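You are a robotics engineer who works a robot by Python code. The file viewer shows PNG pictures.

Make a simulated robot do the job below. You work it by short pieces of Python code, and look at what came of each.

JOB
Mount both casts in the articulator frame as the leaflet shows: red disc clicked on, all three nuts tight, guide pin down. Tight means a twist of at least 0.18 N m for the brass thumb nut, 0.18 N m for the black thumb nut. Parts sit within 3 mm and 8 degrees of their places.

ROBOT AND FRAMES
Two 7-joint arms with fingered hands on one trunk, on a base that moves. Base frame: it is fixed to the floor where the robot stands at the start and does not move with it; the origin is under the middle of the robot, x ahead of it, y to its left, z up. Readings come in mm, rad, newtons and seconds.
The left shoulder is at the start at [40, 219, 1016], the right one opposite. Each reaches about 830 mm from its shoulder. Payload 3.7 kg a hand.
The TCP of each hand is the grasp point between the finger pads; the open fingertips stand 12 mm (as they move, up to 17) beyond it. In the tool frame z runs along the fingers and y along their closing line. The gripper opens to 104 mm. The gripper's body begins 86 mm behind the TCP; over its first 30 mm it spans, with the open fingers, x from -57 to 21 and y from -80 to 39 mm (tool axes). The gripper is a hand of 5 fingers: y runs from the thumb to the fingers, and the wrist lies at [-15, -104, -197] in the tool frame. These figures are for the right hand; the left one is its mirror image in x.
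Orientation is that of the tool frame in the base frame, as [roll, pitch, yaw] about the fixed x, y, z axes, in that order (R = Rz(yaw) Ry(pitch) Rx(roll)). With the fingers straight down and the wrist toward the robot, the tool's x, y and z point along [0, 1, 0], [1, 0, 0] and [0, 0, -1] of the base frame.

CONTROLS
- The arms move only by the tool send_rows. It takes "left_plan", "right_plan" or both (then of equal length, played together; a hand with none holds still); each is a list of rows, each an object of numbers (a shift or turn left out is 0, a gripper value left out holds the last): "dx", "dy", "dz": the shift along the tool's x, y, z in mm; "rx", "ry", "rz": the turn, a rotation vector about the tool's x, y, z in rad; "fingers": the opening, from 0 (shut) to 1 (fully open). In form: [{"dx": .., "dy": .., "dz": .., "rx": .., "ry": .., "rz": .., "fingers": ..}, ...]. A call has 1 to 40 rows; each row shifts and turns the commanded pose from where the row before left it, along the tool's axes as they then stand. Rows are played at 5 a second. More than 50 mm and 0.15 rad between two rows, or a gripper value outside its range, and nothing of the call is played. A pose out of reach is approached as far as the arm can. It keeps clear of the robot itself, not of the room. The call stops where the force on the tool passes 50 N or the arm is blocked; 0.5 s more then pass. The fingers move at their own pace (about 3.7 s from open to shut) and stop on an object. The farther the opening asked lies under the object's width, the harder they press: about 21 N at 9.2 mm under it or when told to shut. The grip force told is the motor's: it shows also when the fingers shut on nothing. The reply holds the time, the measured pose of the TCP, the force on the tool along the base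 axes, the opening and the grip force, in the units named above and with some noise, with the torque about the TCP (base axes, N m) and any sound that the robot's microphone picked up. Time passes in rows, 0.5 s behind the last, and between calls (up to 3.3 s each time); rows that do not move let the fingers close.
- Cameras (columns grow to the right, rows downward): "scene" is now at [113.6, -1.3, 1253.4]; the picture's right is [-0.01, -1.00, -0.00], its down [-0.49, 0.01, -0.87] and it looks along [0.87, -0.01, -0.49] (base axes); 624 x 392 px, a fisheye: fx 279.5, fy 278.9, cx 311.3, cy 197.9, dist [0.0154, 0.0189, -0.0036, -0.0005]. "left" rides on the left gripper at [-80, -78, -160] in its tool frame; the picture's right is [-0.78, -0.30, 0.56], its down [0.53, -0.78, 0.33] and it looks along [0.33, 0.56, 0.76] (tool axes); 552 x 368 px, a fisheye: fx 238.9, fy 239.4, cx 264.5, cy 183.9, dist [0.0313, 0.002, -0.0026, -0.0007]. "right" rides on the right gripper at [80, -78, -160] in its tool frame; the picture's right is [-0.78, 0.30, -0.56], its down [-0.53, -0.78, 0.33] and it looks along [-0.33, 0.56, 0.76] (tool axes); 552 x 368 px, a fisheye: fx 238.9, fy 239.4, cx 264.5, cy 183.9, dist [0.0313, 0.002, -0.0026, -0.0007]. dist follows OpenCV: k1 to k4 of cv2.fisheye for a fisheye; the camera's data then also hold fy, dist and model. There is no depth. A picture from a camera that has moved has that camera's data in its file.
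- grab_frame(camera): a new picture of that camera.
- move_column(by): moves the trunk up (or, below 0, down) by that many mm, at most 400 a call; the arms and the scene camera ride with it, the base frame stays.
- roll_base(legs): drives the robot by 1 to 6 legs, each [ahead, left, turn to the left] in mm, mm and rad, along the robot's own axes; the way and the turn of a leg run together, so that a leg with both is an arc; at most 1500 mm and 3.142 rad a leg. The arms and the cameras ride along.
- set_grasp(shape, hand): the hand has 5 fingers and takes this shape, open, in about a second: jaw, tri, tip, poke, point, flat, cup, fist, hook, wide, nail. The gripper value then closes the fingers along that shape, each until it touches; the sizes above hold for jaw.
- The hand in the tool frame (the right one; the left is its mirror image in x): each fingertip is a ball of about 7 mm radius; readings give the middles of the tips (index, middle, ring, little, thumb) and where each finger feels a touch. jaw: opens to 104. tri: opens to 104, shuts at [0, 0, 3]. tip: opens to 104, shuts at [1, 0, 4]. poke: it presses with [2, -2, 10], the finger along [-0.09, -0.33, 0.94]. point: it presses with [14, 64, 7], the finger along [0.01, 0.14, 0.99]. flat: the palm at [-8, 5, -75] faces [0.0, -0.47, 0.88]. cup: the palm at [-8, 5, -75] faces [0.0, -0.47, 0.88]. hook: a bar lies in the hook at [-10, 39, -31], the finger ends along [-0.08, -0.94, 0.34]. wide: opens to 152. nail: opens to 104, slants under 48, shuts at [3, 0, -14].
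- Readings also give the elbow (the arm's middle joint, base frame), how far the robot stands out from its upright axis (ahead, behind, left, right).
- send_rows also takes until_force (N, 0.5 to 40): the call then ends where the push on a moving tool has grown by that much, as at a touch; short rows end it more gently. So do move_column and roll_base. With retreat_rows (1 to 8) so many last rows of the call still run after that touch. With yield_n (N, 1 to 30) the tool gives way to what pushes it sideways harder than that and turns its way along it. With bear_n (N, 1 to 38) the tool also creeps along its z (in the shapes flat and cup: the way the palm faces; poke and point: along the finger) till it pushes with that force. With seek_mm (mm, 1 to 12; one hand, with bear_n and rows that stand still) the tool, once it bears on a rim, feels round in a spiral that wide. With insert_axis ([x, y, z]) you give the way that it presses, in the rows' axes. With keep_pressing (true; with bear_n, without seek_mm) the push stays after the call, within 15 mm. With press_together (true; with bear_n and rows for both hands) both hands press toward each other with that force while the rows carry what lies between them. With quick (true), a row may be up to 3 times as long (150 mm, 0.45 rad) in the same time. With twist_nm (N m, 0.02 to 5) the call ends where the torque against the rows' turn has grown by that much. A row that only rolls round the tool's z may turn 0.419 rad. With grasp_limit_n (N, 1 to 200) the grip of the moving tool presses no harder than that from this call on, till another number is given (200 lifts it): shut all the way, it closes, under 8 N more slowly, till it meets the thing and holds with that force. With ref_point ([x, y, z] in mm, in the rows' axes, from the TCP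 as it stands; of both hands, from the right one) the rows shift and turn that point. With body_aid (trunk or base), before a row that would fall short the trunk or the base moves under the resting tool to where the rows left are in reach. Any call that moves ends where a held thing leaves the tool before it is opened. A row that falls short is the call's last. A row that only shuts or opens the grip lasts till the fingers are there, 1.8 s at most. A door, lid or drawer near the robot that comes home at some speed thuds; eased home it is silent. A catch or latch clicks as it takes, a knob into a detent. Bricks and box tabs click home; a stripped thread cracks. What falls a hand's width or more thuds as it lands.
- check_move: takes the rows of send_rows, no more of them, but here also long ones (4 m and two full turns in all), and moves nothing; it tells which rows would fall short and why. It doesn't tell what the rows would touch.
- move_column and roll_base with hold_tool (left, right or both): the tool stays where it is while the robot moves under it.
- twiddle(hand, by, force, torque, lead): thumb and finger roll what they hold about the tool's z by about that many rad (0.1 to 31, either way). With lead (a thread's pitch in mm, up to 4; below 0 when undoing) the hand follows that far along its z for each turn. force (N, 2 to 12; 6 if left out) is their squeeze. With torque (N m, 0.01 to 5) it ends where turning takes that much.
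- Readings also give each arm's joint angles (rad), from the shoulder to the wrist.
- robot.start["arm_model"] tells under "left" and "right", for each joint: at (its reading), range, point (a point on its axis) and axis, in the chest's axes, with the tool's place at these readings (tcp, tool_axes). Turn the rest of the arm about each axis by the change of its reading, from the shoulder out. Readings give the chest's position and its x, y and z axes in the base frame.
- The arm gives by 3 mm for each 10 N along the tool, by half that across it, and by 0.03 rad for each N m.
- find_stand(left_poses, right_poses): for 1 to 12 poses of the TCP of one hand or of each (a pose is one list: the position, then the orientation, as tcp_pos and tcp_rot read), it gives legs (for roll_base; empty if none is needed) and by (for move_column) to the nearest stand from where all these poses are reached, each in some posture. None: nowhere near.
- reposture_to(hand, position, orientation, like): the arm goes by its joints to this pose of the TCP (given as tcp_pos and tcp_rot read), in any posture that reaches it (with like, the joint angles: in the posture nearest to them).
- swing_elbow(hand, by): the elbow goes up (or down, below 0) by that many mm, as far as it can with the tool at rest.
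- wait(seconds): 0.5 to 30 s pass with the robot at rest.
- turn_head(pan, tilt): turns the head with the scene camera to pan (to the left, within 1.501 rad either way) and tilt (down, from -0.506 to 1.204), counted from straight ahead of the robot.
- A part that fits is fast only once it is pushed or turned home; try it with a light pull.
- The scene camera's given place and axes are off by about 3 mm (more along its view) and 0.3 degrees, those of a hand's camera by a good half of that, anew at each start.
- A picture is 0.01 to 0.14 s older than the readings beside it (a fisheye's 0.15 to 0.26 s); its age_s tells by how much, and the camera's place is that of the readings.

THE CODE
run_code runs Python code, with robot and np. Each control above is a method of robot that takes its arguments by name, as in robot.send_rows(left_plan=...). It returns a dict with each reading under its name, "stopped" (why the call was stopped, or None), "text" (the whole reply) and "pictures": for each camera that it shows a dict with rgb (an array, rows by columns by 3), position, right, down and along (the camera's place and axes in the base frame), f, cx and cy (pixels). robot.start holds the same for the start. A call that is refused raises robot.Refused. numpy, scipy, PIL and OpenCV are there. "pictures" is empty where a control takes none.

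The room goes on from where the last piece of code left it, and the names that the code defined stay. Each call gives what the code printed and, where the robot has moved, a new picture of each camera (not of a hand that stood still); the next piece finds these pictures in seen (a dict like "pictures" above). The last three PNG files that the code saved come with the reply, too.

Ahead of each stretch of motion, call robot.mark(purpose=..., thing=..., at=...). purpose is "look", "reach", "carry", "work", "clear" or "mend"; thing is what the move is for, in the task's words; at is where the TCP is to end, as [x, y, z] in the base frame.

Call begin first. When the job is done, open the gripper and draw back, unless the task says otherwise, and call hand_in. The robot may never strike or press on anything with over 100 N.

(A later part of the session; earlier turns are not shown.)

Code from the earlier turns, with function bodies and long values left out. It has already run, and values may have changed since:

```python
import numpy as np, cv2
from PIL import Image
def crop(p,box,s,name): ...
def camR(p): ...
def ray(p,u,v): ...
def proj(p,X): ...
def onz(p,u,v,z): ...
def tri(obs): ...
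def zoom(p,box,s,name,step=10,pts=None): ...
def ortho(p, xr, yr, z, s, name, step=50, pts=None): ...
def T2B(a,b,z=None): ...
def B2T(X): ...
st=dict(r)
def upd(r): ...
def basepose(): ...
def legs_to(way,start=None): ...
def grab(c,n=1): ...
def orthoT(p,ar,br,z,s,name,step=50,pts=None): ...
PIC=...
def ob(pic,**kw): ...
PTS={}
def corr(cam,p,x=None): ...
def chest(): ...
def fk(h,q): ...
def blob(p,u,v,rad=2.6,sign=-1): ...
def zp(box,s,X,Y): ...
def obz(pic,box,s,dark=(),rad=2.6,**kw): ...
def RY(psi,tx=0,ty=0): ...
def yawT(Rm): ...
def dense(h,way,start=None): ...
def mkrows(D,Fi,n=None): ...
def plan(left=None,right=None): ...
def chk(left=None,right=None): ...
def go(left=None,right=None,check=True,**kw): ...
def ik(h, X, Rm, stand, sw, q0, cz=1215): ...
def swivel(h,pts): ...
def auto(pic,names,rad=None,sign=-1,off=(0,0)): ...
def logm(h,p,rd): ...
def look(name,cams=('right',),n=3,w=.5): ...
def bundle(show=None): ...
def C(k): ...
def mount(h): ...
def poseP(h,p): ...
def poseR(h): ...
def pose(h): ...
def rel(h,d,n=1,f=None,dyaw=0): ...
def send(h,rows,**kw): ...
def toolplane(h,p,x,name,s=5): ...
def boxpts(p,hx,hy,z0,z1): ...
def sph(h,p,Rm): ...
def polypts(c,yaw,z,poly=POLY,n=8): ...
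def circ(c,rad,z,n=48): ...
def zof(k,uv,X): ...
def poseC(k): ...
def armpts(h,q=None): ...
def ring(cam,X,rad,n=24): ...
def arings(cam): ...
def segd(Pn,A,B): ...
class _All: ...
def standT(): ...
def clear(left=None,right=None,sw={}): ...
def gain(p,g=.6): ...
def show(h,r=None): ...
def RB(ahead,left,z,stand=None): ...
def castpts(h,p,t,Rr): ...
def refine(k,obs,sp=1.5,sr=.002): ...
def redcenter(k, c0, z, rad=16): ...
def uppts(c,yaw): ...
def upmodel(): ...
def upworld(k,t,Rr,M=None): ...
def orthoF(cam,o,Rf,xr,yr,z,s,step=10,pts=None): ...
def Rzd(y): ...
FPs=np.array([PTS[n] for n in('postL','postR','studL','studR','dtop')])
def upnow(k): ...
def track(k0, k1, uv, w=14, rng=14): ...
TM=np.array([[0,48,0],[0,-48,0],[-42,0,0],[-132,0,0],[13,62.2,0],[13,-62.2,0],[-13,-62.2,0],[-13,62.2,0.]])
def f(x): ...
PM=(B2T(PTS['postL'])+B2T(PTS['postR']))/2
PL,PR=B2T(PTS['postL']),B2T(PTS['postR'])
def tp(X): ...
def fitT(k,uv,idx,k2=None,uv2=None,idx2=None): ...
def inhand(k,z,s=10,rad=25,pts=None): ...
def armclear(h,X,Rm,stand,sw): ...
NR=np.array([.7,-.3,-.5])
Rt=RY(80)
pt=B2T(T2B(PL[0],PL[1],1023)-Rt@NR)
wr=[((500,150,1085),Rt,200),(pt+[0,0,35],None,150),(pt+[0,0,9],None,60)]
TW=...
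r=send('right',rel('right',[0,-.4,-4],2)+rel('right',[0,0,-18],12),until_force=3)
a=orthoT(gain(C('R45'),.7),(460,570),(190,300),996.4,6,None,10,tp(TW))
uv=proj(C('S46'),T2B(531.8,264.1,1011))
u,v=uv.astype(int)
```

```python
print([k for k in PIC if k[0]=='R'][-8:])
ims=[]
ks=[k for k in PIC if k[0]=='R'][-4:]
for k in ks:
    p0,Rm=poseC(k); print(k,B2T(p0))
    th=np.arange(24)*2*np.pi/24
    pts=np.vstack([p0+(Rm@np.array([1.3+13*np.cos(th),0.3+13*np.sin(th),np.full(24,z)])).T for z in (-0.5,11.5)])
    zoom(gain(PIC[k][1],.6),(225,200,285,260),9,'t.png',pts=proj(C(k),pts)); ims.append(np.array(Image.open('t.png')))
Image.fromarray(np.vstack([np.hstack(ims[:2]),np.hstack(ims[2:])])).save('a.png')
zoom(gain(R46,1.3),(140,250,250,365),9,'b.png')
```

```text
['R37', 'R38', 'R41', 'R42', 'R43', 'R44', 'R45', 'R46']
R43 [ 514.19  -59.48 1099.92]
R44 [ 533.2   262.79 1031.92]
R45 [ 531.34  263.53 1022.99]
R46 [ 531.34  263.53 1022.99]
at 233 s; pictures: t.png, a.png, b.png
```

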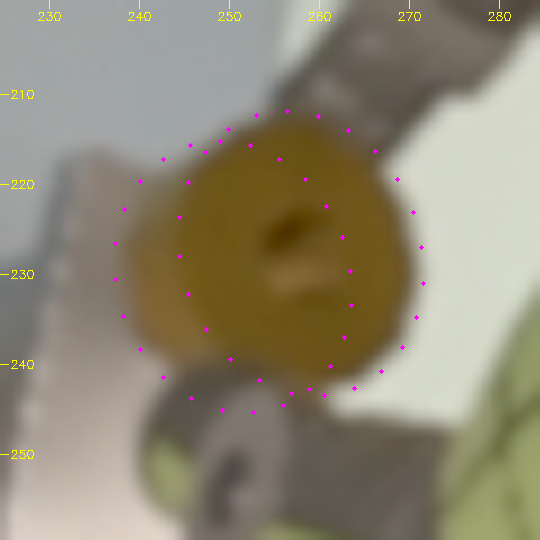

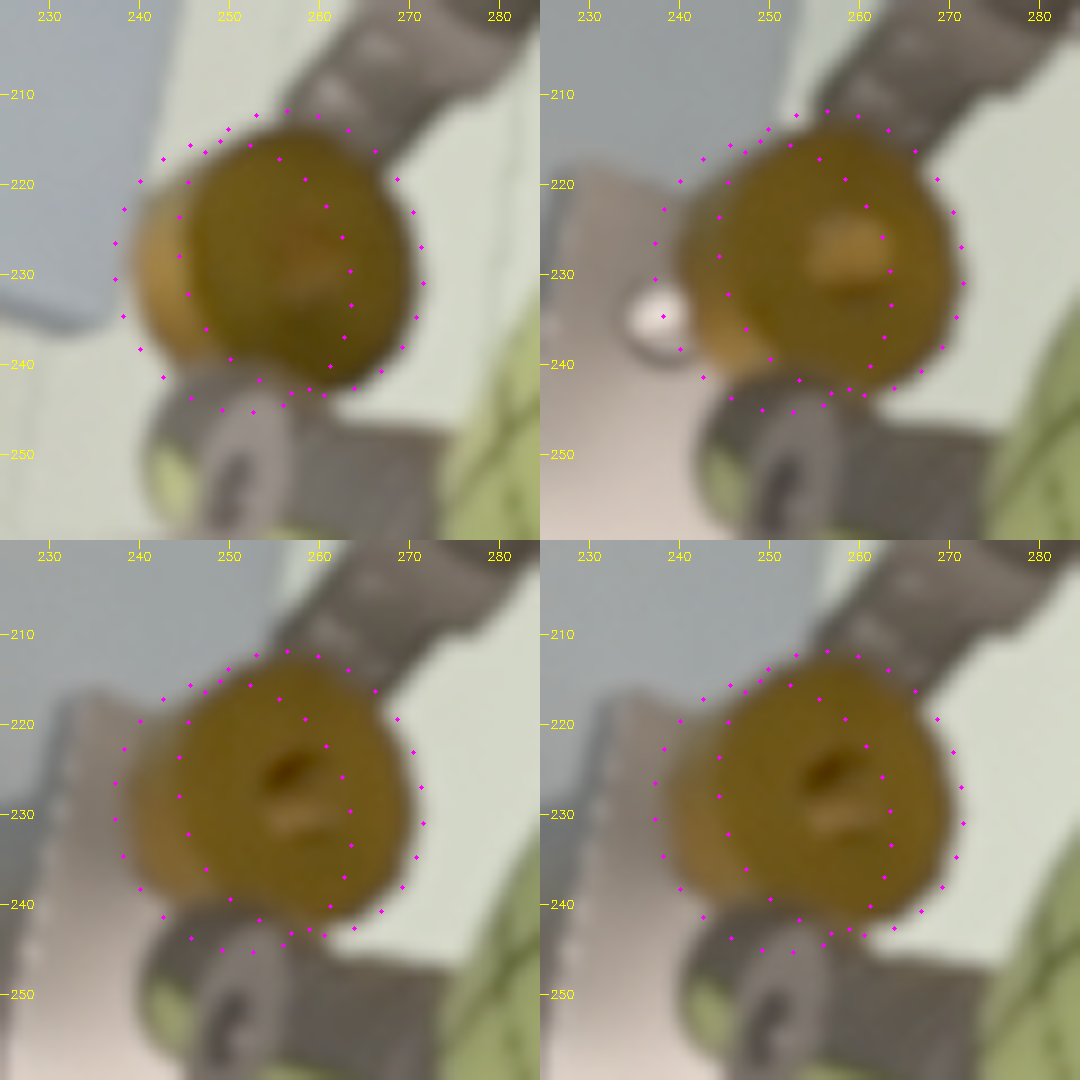

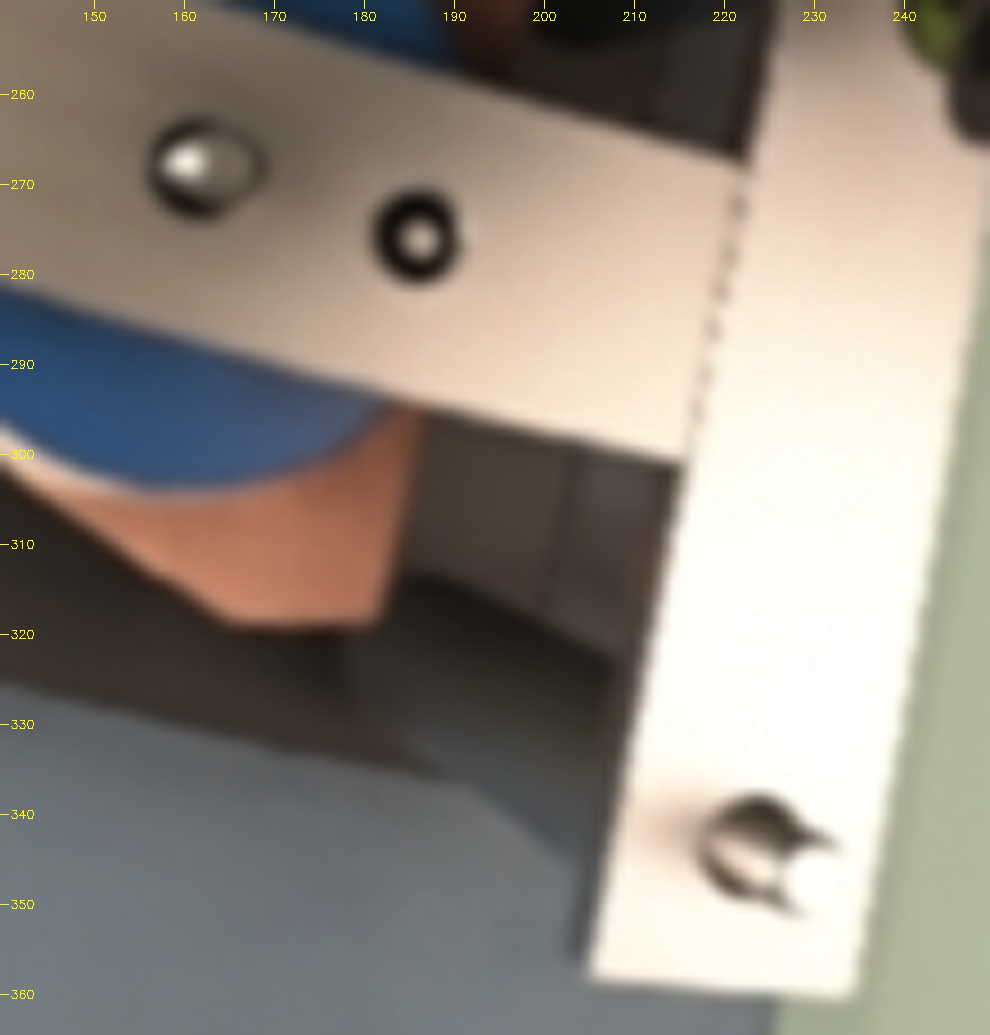

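```python
p=B2T(pose('right')[0])
clear(right=[(p,RY(40),60)])
rows=[dict(rz=0.14)]*5
print(robot.check_move(right_plan=rows)['text'])
robot.mark(purpose="work",thing="brass thumb nut on the far post",at=[float(x) for x in T2B(p[0],p[1],1008)])
r=send('right',rows,bear_n=3,ref_point=[1.2,0.3,5],twist_nm=0.15)
print(r['text'])
look('47',('right','scene'),w=0)
zoom(gain(R47,.6),(215,190,295,270),9,'a.png')
```

```text
clearance {'left-leaf': (72, 0.0), 'left-glass': (475, 0.0), 'right-leaf': (120, 0.54), 'right-glass': (43, 0.0), 'hh': (232, 0.41)} swivel {'left': 82, 'right': 104}
every row is in reach
right fingertips at the last pose, as now bent (base frame): [[780.0, 15.0, 1019.0], [762.0, 5.0, 1082.0], [762.0, -12.0, 1089.0], [762.0, -25.0, 1094.0], [747.0, 12.0, 1020.0]]
right T [ 532.46  263.76 1019.17] read [ 531.55  263.34 1018.2 ] yaw 39.89 tilt [0.2  0.18] F [ 0.84 -0.14 -0.1 ] M [ 0.01 -0.02 -0.01] open 19.3 grip 12.0 
   q [1.735, 0.141, -1.92, 0.984, -1.902, 1.271, -1.672] elbow [ 568.  -90. 1263.]
   stopped: None t 234.2 {'right_touch': [[0.2, 13.1, 4.4], None, None, None, [2.1, -12.2, 3.0]], "right joints allow a turn about the tool's z of": [0.524, -1.047], 'stops so far': 1}
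time: 234.2
left_tcp_pos: [341.8, 84.1, 1088.2]
left_tcp_rot: [-3.139, 0.008, 1.679]
left_wrist_force: [0.0, -0.9, -0.9]
left_torque: [-0.01, 0.0, 0.0]
left_opening: 22.0
left_grasp_force: 12.3
left_shape: tip
left_fingertips: [[-0.8, 16.8, 3.9], [8.0, -1.9, -58.9], [24.7, -4.6, -66.4], [37.6, -5.2, -71.0], [-1.0, -16.9, 3.0]]
left_touch: [[-0.7, 11.9, 4.0], -, -, -, [-0.9, -11.9, 3.3]]
left_joint angles: [1.553, 1.299, -1.244, 2.429, 1.408, -1.262, 0.688]
left_elbow: [-17.9, 216.7, 1223.0]
right_tcp_pos: [763.5, 12.7, 1018.2]
right_tcp_rot: [-3.139, -0.002, 1.643]
right_wrist_force: [0.6, -0.6, -0.1]
right_torque: [0.0, -0.02, -0.01]
right_opening: 19.3
right_grasp_force: 12.0
right_shape: tip
right_fingertips: [[1.5, 17.4, 3.9], [-8.2, -1.7, -58.3], [-24.8, -3.9, -65.7], [-37.3, -5.6, -71.4], [1.0, -16.9, 3.1]]
right_touch: [[0.2, 13.1, 4.4], -, -, -, [2.1, -12.2, 3.0]]
right_joint angles: [1.735, 0.141, -1.92, 0.984, -1.902, 1.271, -1.672]
right_elbow: [587.9, -295.9, 1263.3]
right joints allow a turn about the tool's z of: [0.524, -1.047]
trunk travel left (down, up): [-455.0, 16.0]
robot x, y, heading: [158.2, -291.0, 0.594]
stands out: [716.0, 302.0, 588.0, 321.0]
chest position: [157.1, -287.1, 1217.8]
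chest axes: [[0.827, 0.5622, -0.003], [-0.5622, 0.827, -0.0014], [0.0017, 0.0028, 1.0]]
head pan, tilt: [-0.002, 0.848]
stops so far: 1
at 234 s; pictures: scene, right, a.png
```

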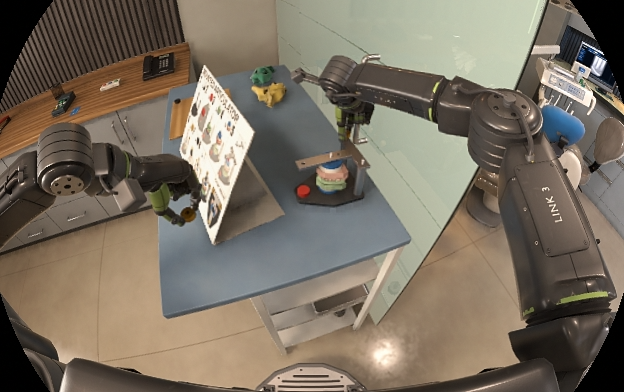

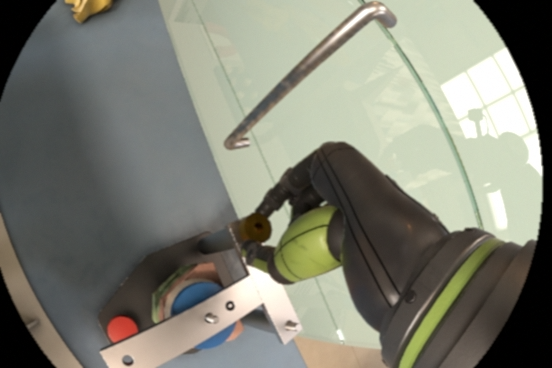

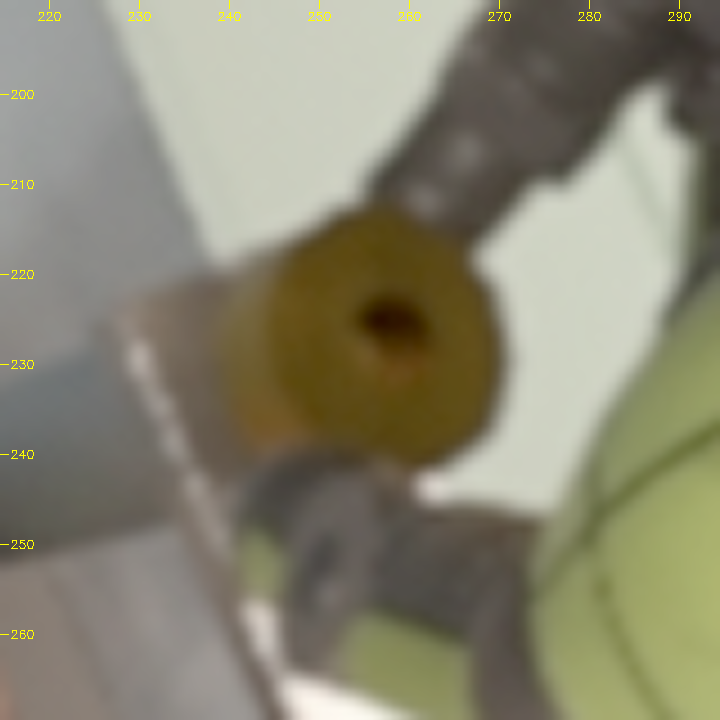

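```python
r=send('right',[dict(dz=1.0)]*10,until_force=3)
print([l for l in r['text'].split('\n') if not l.startswith('left')])
```

```text
right T [ 531.81  262.2  1013.14] read [ 532.12  262.03 1013.3 ] yaw 39.99 tilt [0.2  0.07] F [ 1.75 -1.58  2.  ] M [ 0.   -0.09 -0.02] open 18.9 grip 12.4 
   q [1.724, 0.14, -1.923, 0.979, -1.908, 1.262, -1.672] elbow [ 565.  -88. 1260.]
   stopped: stopped in row 9 (right hand): the force on the tool changed by as much as was asked; the commanded pose now lies on the row's line, as far along as the tool got t 236.5 {'right_touch': [[-0.7, 13.1, 4.2], None, None, None, [1.3, -12.3, 3.2]], "right joints allow a turn about the tool's z of": [0.524, -1.047], 'stops so far': 1}
['time: 236.5', 'right_tcp_pos: [763.2, 11.3, 1013.3]', 'right_tcp_rot: [-3.137, -0.001, 1.644]', 'right_wrist_force: [0.5, -2.3, 2.0]', 'right_torque: [-0.05, -0.07, -0.02]', 'right_opening: 18.9', 'right_grasp_force: 12.4', 'right_shape: tip', 'right_fingertips: [[1.5, 17.4, 3.9], [-8.2, -1.7, -58.3], [-24.8, -3.9, -65.7], [-37.3, -5.6, -71.4], [-0.2, -17.1, 2.7]]', 'right_touch: [[-0.7, 13.1, 4.2], -, -, -, [1.3, -12.3, 3.2]]', 'right_joint angles: [1.724, 0.14, -1.923, 0.979, -1.908, 1.262, -1.672]', 'right_elbow: [586.4, -292.9, 1259.6]', "right joints allow a turn about the tool's z of: [0.524, -1.047]", 'trunk travel left (down, up): [-455.0, 16.0]', 'robot x, y, heading: [158.2, -291.0, 0.594]', 'stands out: [716.0, 302.0, 587.0, 321.0]', 'chest position: [156.6, -287.9, 1217.8]', 'chest axes: [[0.8269, 0.5623, -0.0023], [-0.5623, 0.8269, -0.0011], [0.0013, 0.0022, 1.0]]', 'head pan, tilt: [-0.002, 0.848]', 'stops so far: 1', "stopped in row 9 (right hand): the force on the tool changed by as much as was asked; the commanded pose now lies on the row's line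, as far along as the tool got"]
at 236 s; pictures: scene, right
```

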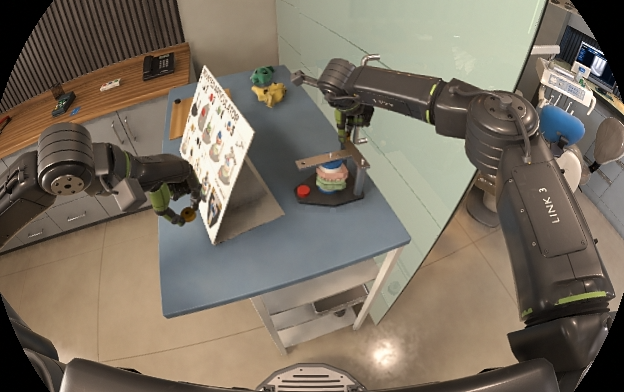

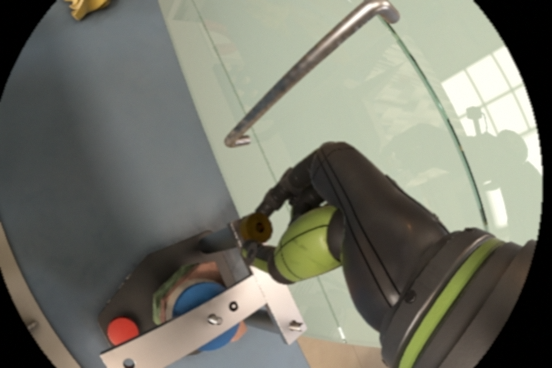

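```python
look('48',('right','scene'),w=0)
def tw(h,**kw):
    r=upd(robot.twiddle(hand=h,**kw)); show(h,r)
    oh='left' if h=='right' else 'right'
    print([l for l in r['text'].split('\n') if not l.startswith((oh,h+'_tcp',h+'_joint',h+'_elbow','chest','head','robot x','stands','trunk'))]); return r
r=tw('right',by=6.3,force=6,torque=0.25,lead=1.25)
look('49',('right','scene'),w=0)
ims=[]
for k in ('R48','R49'):
    zoom(gain(PIC[k][1],.6),(220,195,290,265),8,'t.png'); ims.append(np.array(Image.open('t.png')))
ims2=[]
for k in ('S48','S49'):
    zoom(gain(PIC[k][1],.7),(310,105,380,175),8,'t.png'); ims2.append(np.array(Image.open('t.png')))
Image.fromarray(np.vstack([np.hstack(ims),np.hstack(ims2)])).save('t.png')
```

```text
right T [ 531.2   261.43 1011.36] read [ 530.88  263.24 1011.6 ] yaw 40.06 tilt [0.26 0.06] F [-0.62  0.17  0.  ] M [ 0.01 -0.03 -0.03] open 26.5 grip 0.2 
   q [1.724, 0.14, -1.923, 0.984, -1.909, 1.262, -1.667] elbow [ 566.  -92. 1261.]
   stopped: None t 255.0 {'stops so far': 1, 'fingers rolled': 6.336, 'strokes': 9}
['time: 255.0', 'right_wrist_force: [-0.4, 0.5, 0.0]', 'right_torque: [-0.01, -0.03, -0.03]', 'right_opening: 26.5', 'right_grasp_force: 0.2', 'right_shape: tip', 'right_fingertips: [[7.2, 21.8, 4.8], [-8.0, -3.2, -51.6], [-25.6, -5.5, -60.1], [-37.3, -5.7, -64.9], [-5.9, -20.6, 3.2]]', 'stops so far: 1', 'fingers rolled: 6.336', 'strokes: 9']
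at 255 s; pictures: scene, right, t.png
```

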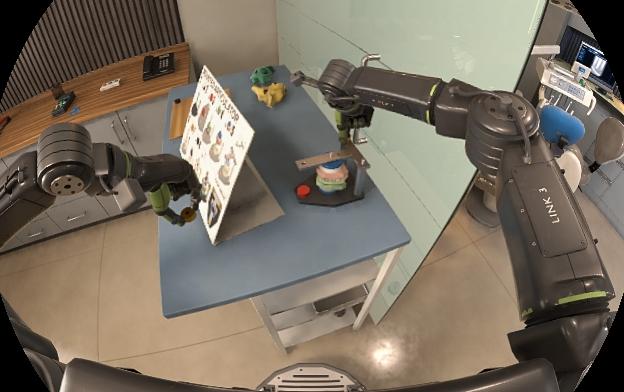

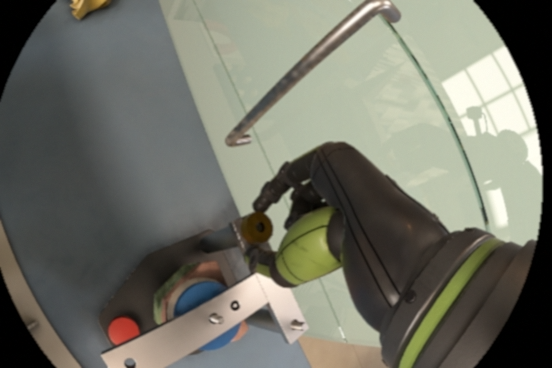

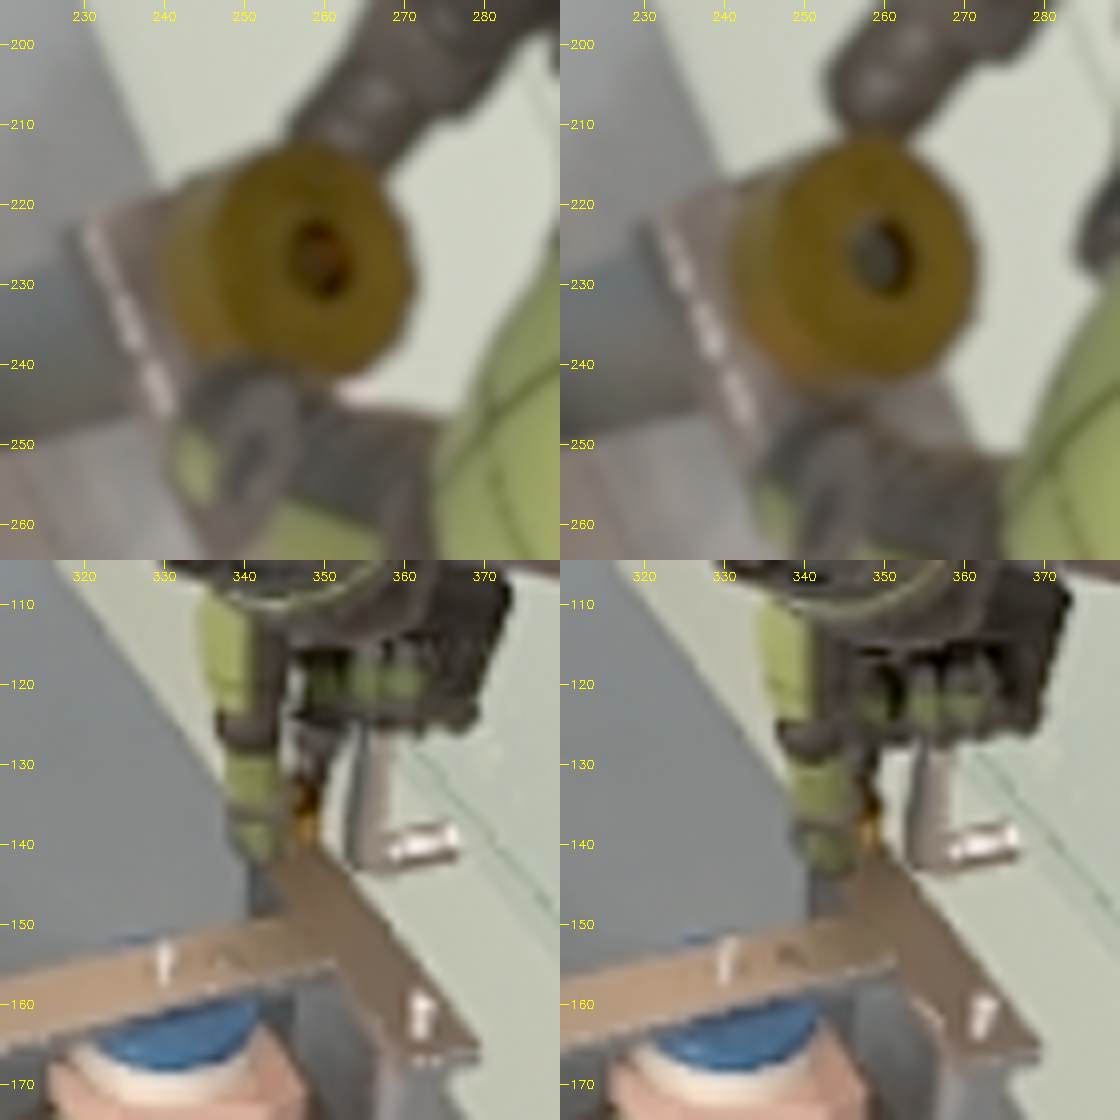

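```python
r=tw('right',by=19,force=6,torque=0.26,lead=1.2)
look('50',('right','scene'),w=0)
def cmp(ks,box,s=8,g=.6,name='t.png'):
    ims=[]
    for k in ks:
        zoom(gain(PIC[k][1],g),box,s,name); ims.append(np.array(Image.open(name)))
    Image.fromarray(np.hstack(ims)).save(name)
cmp(('R49','R50'),(220,195,290,265))
```

```text
right T [ 531.32  260.68 1010.67] read [ 531.29  260.95 1010.6 ] yaw 29.72 tilt [ 0.55 -0.58] F [-0.14 -0.84  0.1 ] M [ 0.01  0.01 -0.01] open 27.4 grip 0.1 
   q [1.696, 0.068, -1.904, 0.866, -1.909, 1.377, -1.574] elbow [ 545.  -78. 1252.]
   stopped: None t 316.2 {'right_mean force': [-1.16, -3.08, 0.21], 'right_touch': [None, None, None, None, [-2.2, -10.8, 2.5]], 'stops so far': 1, 'fingers rolled': 12.566, 'strokes': 17}
['time: 316.2', 'right_wrist_force: [-0.6, -0.6, 0.1]', 'right_mean force: [-1.16, -3.08, 0.21]', 'right_torque: [0.01, 0.0, -0.01]', 'right_opening: 27.4', 'right_grasp_force: 0.1', 'right_shape: tip', 'right_fingertips: [[0.2, 20.2, 2.9], [-8.3, -1.6, -59.3], [-25.3, -5.3, -65.1], [-37.1, -6.4, -71.2], [-1.4, -18.4, 2.1]]', 'right_touch: [-, -, -, -, [-2.2, -10.8, 2.5]]', 'stops so far: 1', 'fingers rolled: 12.566', 'strokes: 17']
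at 316 s; pictures: scene, right, t.png
```

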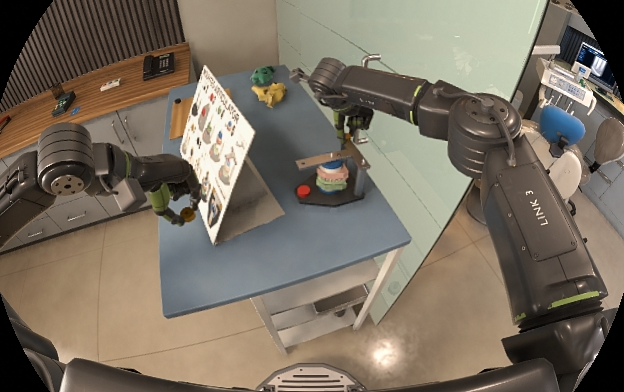

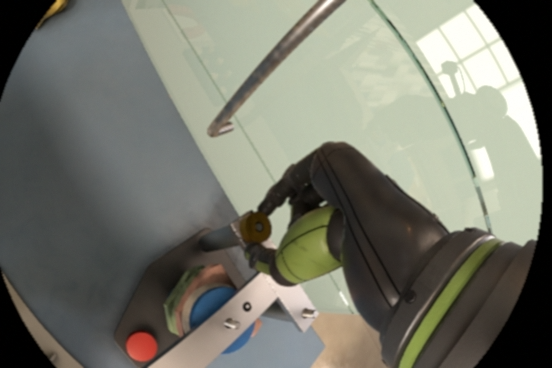

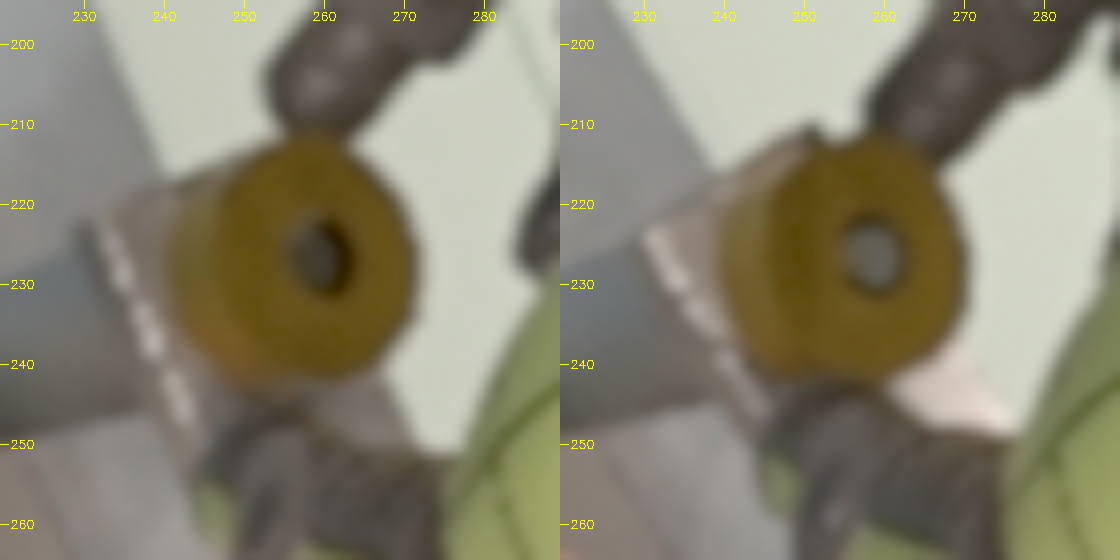

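```python
print(r['text']); print({k:v for k,v in r.items() if k not in('text','pictures') and not k.startswith('left')})
print(PTS.keys()); print(TW if 'TW' in globals() else None)
ims=[]
for k in ('R48','R50'):
    ims.append(orthoT(gain(C(k),.7),(375,565),(140,290),996.4,3.6,None,step=20,pts=[PL[:2],PR[:2],(469.6,215.9),(399.5,216.1)]))
Image.fromarray(np.hstack(ims)).save('a.png')
cmp(('S48','S50'),(285,115,385,215),5,.7,'b.png')
```

```text
time: 316.2
left_tcp_pos: [341.4, 84.1, 1088.2]
left_tcp_rot: [-3.139, 0.008, 1.679]
left_wrist_force: [0.1, -0.1, -0.4]
left_mean force: [-0.06, -0.28, -0.61]
left_torque: [-0.02, 0.02, -0.01]
left_opening: 22.1
left_grasp_force: 11.9
left_shape: tip
left_fingertips: [[0.7, 16.1, 3.0], [8.0, -1.9, -58.9], [24.7, -4.6, -66.4], [37.6, -5.2, -71.0], [0.0, -16.8, 2.2]]
left_touch: [[0.4, 11.8, 2.8], -, -, -, [0.0, -11.2, 2.9]]
left_joint angles: [1.553, 1.299, -1.244, 2.429, 1.408, -1.262, 0.689]
left_elbow: [-17.9, 216.7, 1223.0]
right_tcp_pos: [761.9, 10.9, 1010.6]
right_tcp_rot: [-3.133, 0.01, 1.469]
right_wrist_force: [-0.6, -0.6, 0.1]
right_mean force: [-1.16, -3.08, 0.21]
right_torque: [0.01, 0.0, -0.01]
right_opening: 27.4
right_grasp_force: 0.1
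right_shape: tip
right_fingertips: [[0.2, 20.2, 2.9], [-8.3, -1.6, -59.3], [-25.3, -5.3, -65.1], [-37.1, -6.4, -71.2], [-1.4, -18.4, 2.1]]
right_touch: [-, -, -, -, [-2.2, -10.8, 2.5]]
right_joint angles: [1.696, 0.068, -1.904, 0.866, -1.909, 1.377, -1.574]
right_elbow: [575.8, -272.9, 1252.1]
trunk travel left (down, up): [-455.0, 16.0]
robot x, y, heading: [158.2, -290.9, 0.594]
stands out: [715.0, 302.0, 588.0, 297.0]
chest position: [157.1, -288.2, 1216.9]
chest axes: [[0.8267, 0.5626, -0.0027], [-0.5626, 0.8267, -0.0015], [0.0013, 0.0028, 1.0]]
head pan, tilt: [-0.002, 0.848]
stops so far: 1
fingers rolled: 12.566
strokes: 17
{'stopped': None, 'time': 316.2, 'right_tcp_pos': [761.9, 10.9, 1010.6], 'right_tcp_rot': [-3.133, 0.01, 1.469], 'right_wrist_force': [-0.6, -0.6, 0.1], 'right_mean force': [-1.16, -3.08, 0.21], 'right_torque': [0.01, 0.0, -0.01], 'right_opening': 27.4, 'right_grasp_force': 0.1, 'right_shape': 'tip', 'right_fingertips': [[0.2, 20.2, 2.9], [-8.3, -1.6, -59.3], [-25.3, -5.3, -65.1], [-37.1, -6.4, -71.2], [-1.4, -18.4, 2.1]], 'right_touch': [None, None, None, None, [-2.2, -10.8, 2.5]], 'right_joint angles': [1.696, 0.068, -1.904, 0.866, -1.909, 1.377, -1.574], 'right_elbow': [575.8, -272.9, 1252.1], 'trunk travel left (down, up)': [-455.0, 16.0], 'robot x, y, heading': [158.2, -290.9, 0.594], 'stands out': [715.0, 302.0, 588.0, 297.0], 'chest position': [157.1, -288.2, 1216.9], 'chest axes': [[0.8267, 0.5626, -0.0027], [-0.5626, 0.8267, -0.0015], [0.0013, 0.0028, 1.0]], 'head pan, tilt': [-0.002, 0.848], 'stops so far': 1, 'fingers rolled': 12.566, 'strokes': 17}
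dict_keys(['postL', 'postR', 'pinL', 'pinR', 'snap', 'studL', 'studR', 'tL', 'tP', 'tS', 'tG', 'nut1', 'nut2', 'blk', 'disc', 'knob', 'upS', 'upC', 'tR', 'upP', 'bFL', 'bBL', 'bBR', 'hold', 'molL', 'molR', 'knob_old', 'upS_old', 'upC_old', 'upP_old', 'apex', 'canR', 'canL', 'd13', 'dtop', 'uBL', 'uBR'])
[[763.9   13.24 996.4 ]
 [708.02 -64.82 996.4 ]
 [701.81  -1.34 996.4 ]
 [628.63  51.05 996.4 ]
 [782.74  17.21 996.4 ]
 [710.32 -83.94 996.4 ]
 [689.18 -68.8  996.4 ]
 [761.6   32.35 996.4 ]]
at 316 s; pictures: a.png, b.png
```

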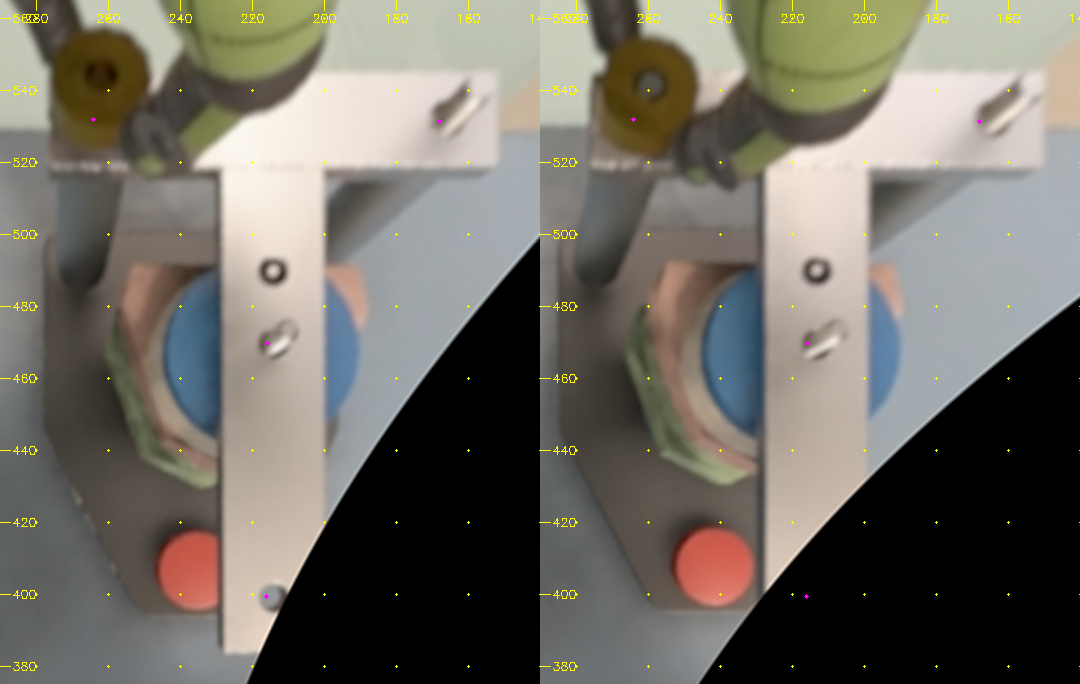

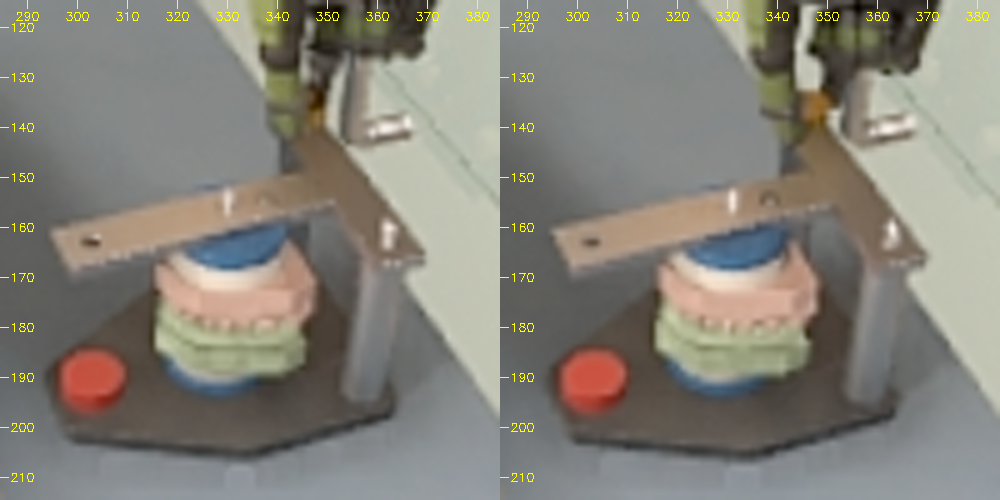

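```python
look('51',('right','left'),n=6,w=0)
ims=[]
for k in ('R48','R49','R51'):
    ims.append(orthoT(gain(C(k),.6),(505,565),(240,285),996.4,9,None,step=5)); print(B2T(C(k)['position']))
Image.fromarray(np.hstack(ims)).save('a.png')
u,v=proj(C('L51'),T2B(531.8,264.1,1000)).astype(int); print(u,v)
zoom(gain(L51,.7),(u-35,max(0,v-30),u+35,v+30),12,'b.png')
```

```text
[ 421.97  274.66 1173.4 ]
[ 421.47  273.81 1171.69]
[ 425.41  294.5  1170.49]
273 34
at 316 s; pictures: a.png, b.png
```

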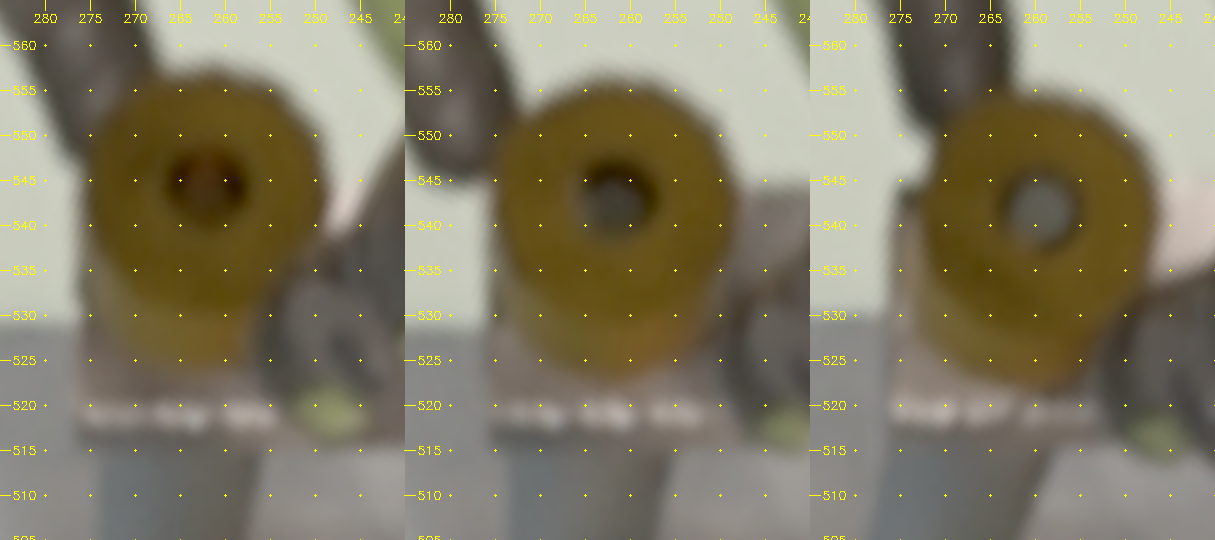

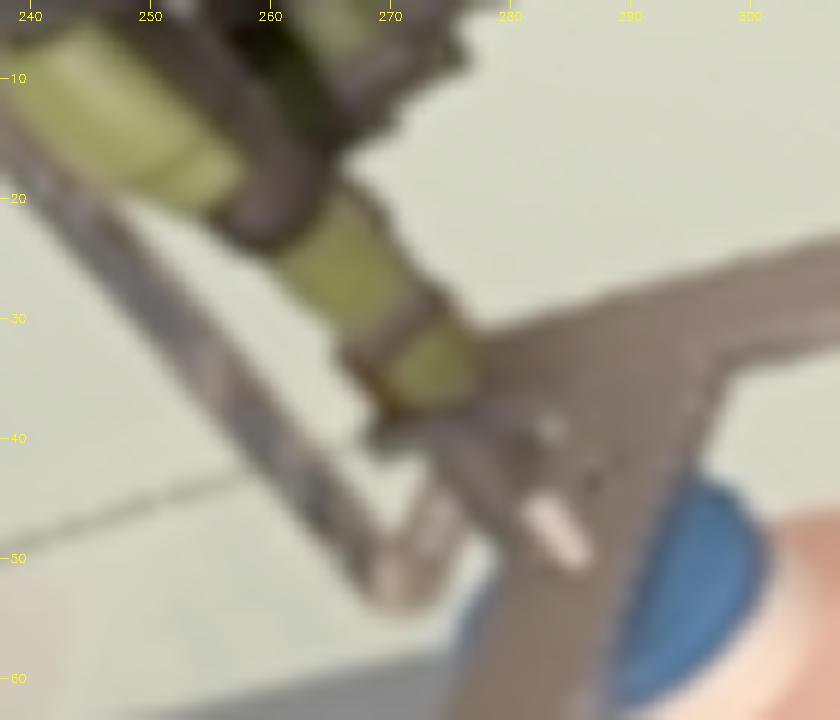

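```python
r=send('right',[dict(dy=1.0,dx=0.5,dz=1.0)],grasp_limit_n=200)
r=tw('right',by=19,force=8,torque=0.26,lead=1.0)
look('52',('right','scene'),w=0)
ims=[]
for k in ('R51','R52'):
    ims.append(orthoT(gain(C(k),.6),(505,565),(240,285),996.4,9,None,step=5)); print(B2T(C(k)['position']))
Image.fromarray(np.hstack(ims)).save('a.png')
```

```text
right T [ 532.43  261.67 1009.86] read [ 532.35  261.71 1009.7 ] yaw 29.63 tilt [ 0.66 -0.46] F [-0.2  -1.62 -0.8 ] M [ 0.    0.   -0.01] open 27.9 grip 0.1 
   q [1.693, 0.063, -1.902, 0.853, -1.908, 1.374, -1.581] elbow [ 543.  -79. 1250.]
   stopped: None t 316.7 {'right_touch': [None, None, None, None, [-1.1, -10.9, 1.8]], "right joints allow a turn about the tool's z of": [0.349, -1.222], 'stops so far': 1}
right T [ 533.25  262.62 1008.85] read [ 532.44  261.4  1007.8 ] yaw 29.76 tilt [ 0.61 -0.47] F [-0.23  0.33  1.3 ] M [-0.03  0.03  0.  ] open 32.3 grip 0.1 
   q [1.689, 0.063, -1.904, 0.852, -1.909, 1.37, -1.581] elbow [ 544.  -76. 1250.]
   stopped: None t 377.7 {'right_mean force': [-1.5, -0.48, 0.74], 'right_touch': [None, None, None, None, [-3.4, -24.2, 10.9]], 'stops so far': 1, 'fingers rolled': 15.725, 'strokes': 30}
['time: 377.7', 'right_wrist_force: [0.0, 0.4, 1.3]', 'right_mean force: [-1.5, -0.48, 0.74]', 'right_torque: [-0.01, 0.04, 0.0]', 'right_opening: 32.3', 'right_grasp_force: 0.1', 'right_shape: tip', 'right_fingertips: [[-0.1, 22.3, 2.5], [-8.0, -3.1, -51.5], [-25.5, -7.1, -59.8], [-36.9, -7.6, -65.6], [-0.1, -21.9, 2.6]]', 'right_touch: [-, -, -, -, [-3.4, -24.2, 10.9]]', 'stops so far: 1', 'fingers rolled: 15.725', 'strokes: 30']
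[ 425.41  294.5  1170.49]
[ 427.63  296.22 1168.89]
at 378 s; pictures: scene, right, a.png
```

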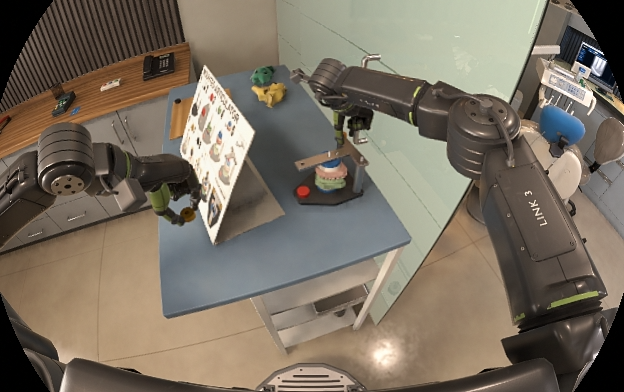

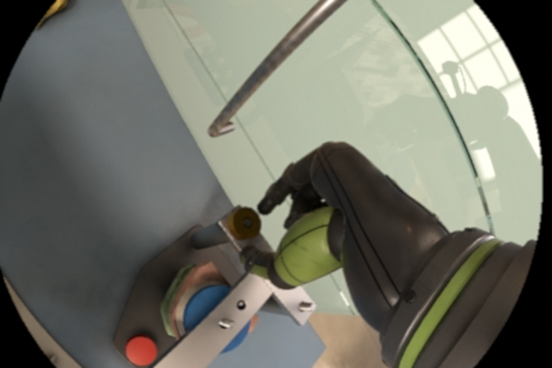

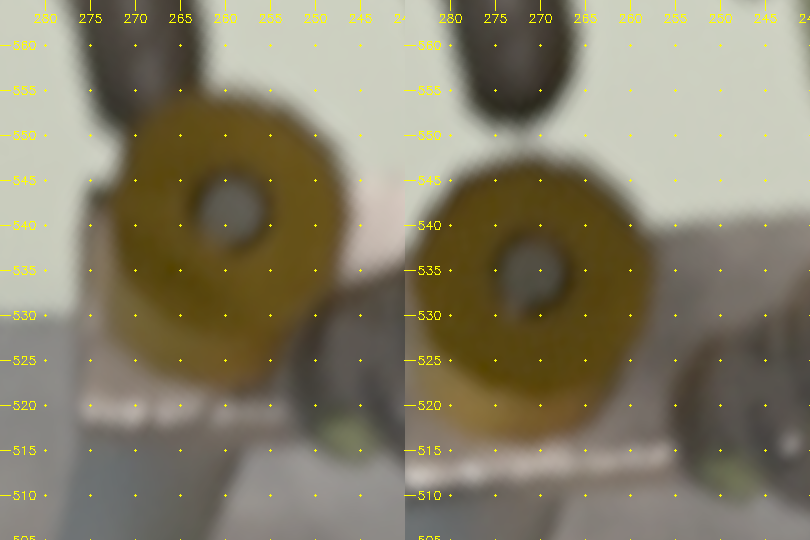

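```python
look('53',('right','left','scene'),n=6,w=0)
ims=[]
for k in ('R51','R53'):
    ims.append(orthoT(gain(C(k),.7),(375,565),(140,290),996.4,3.6,None,step=20,pts=[PL[:2],PR[:2],(469.6,215.9),(399.5,216.1)]))
Image.fromarray(np.hstack(ims)).save('a.png')
cmp(('S50','S53'),(285,115,385,215),6,.7,'b.png')
cmp(('L51','L53'),(255,10,355,125),6,.7,'c.png')
```

```text
at 378 s; pictures: a.png, b.png, c.png
```

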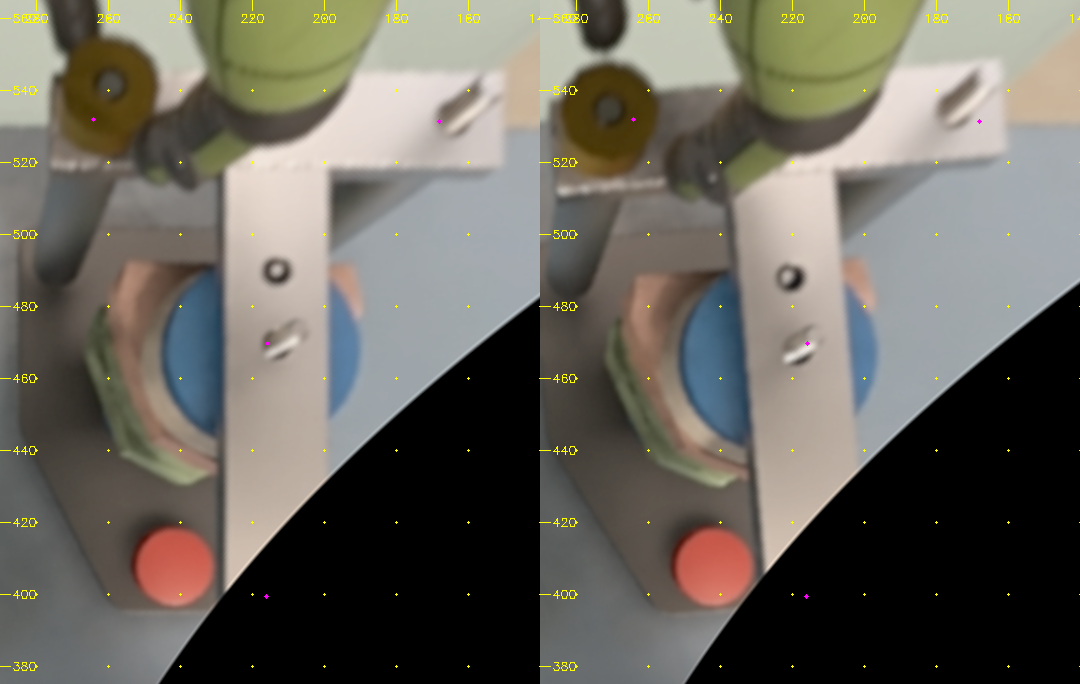

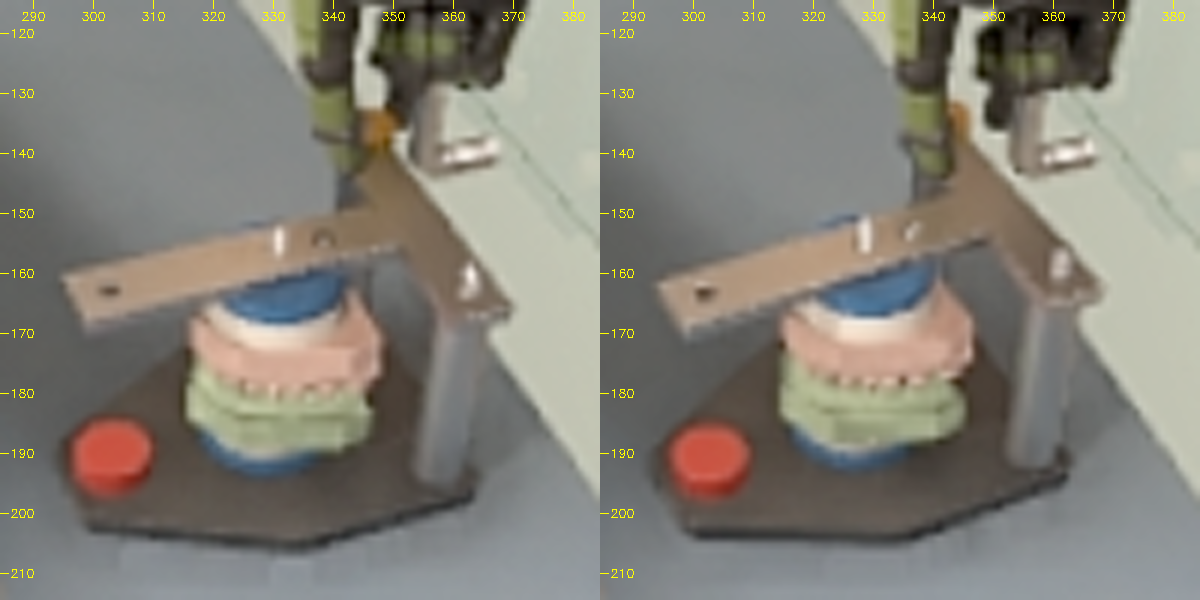

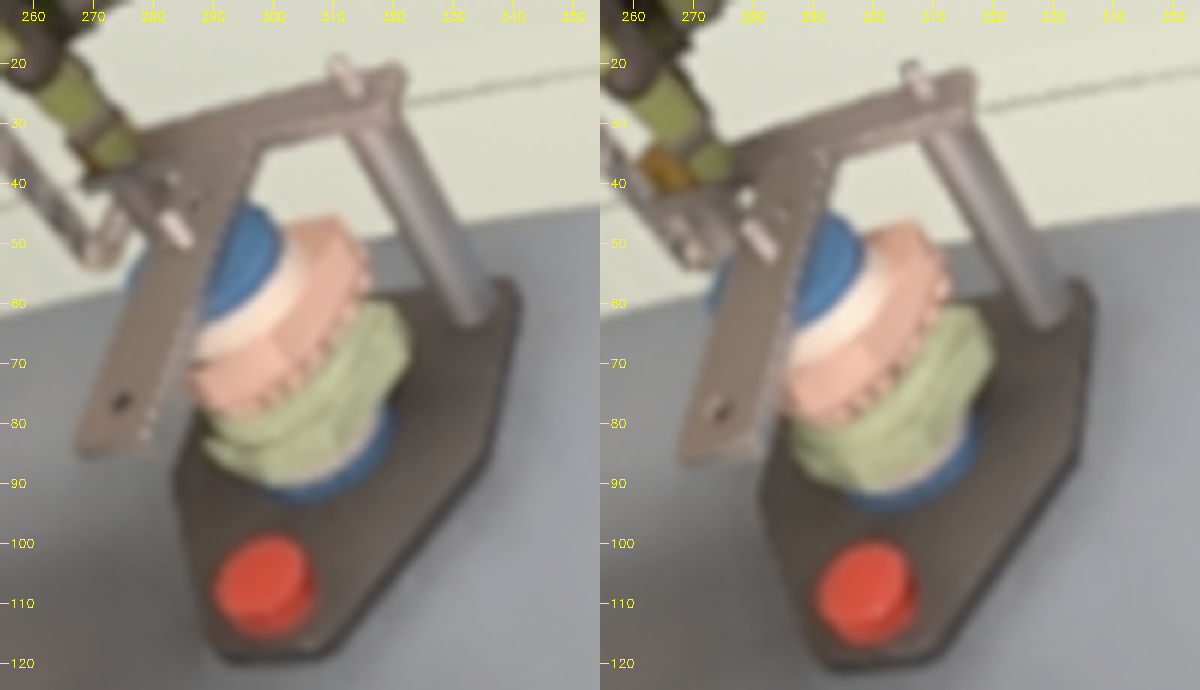

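```python
print(tp([PTS['nut1'],PTS['nut2'],PTS['blk']]))
ims=[]
for k in PIC:
    if int(''.join(c for c in k if c.isdigit()) or 0)>42: continue
    for n in ('nut1','nut2','blk'):
        c=C(k); d=PTS[n]-c['position']; D=np.linalg.norm(d); uv=proj(c,PTS[n])
        if D<330 and 25<uv[0]<525 and 25<uv[1]<343 and np.hypot(uv[0]-264,uv[1]-184)<250:
            el=np.degrees(np.arcsin(-d[2]/D)); u,v=uv.astype(int)
            im=cv2.resize(gain(c,.7)['rgb'][v-22:v+22,u-22:u+22],None,fx=4,fy=4,interpolation=cv2.INTER_CUBIC).copy()
            cv2.putText(im,'%s %s %d %d'%(k,n,D,el),(2,12),0,.4,(255,255,0),1); ims.append(im)
print(len(ims))
while len(ims)%7: ims.append(ims[0]*0)
Image.fromarray(np.vstack([np.hstack(ims[i:i+7]) for i in range(0,len(ims),7)])).save('a.png')
```

```text
[array([274.24, 890.58, 902.56]), array([197.06, 777.52, 903.  ]), array([ 62.1 , 912.27, 903.74])]
28
at 378 s; pictures: a.png
```

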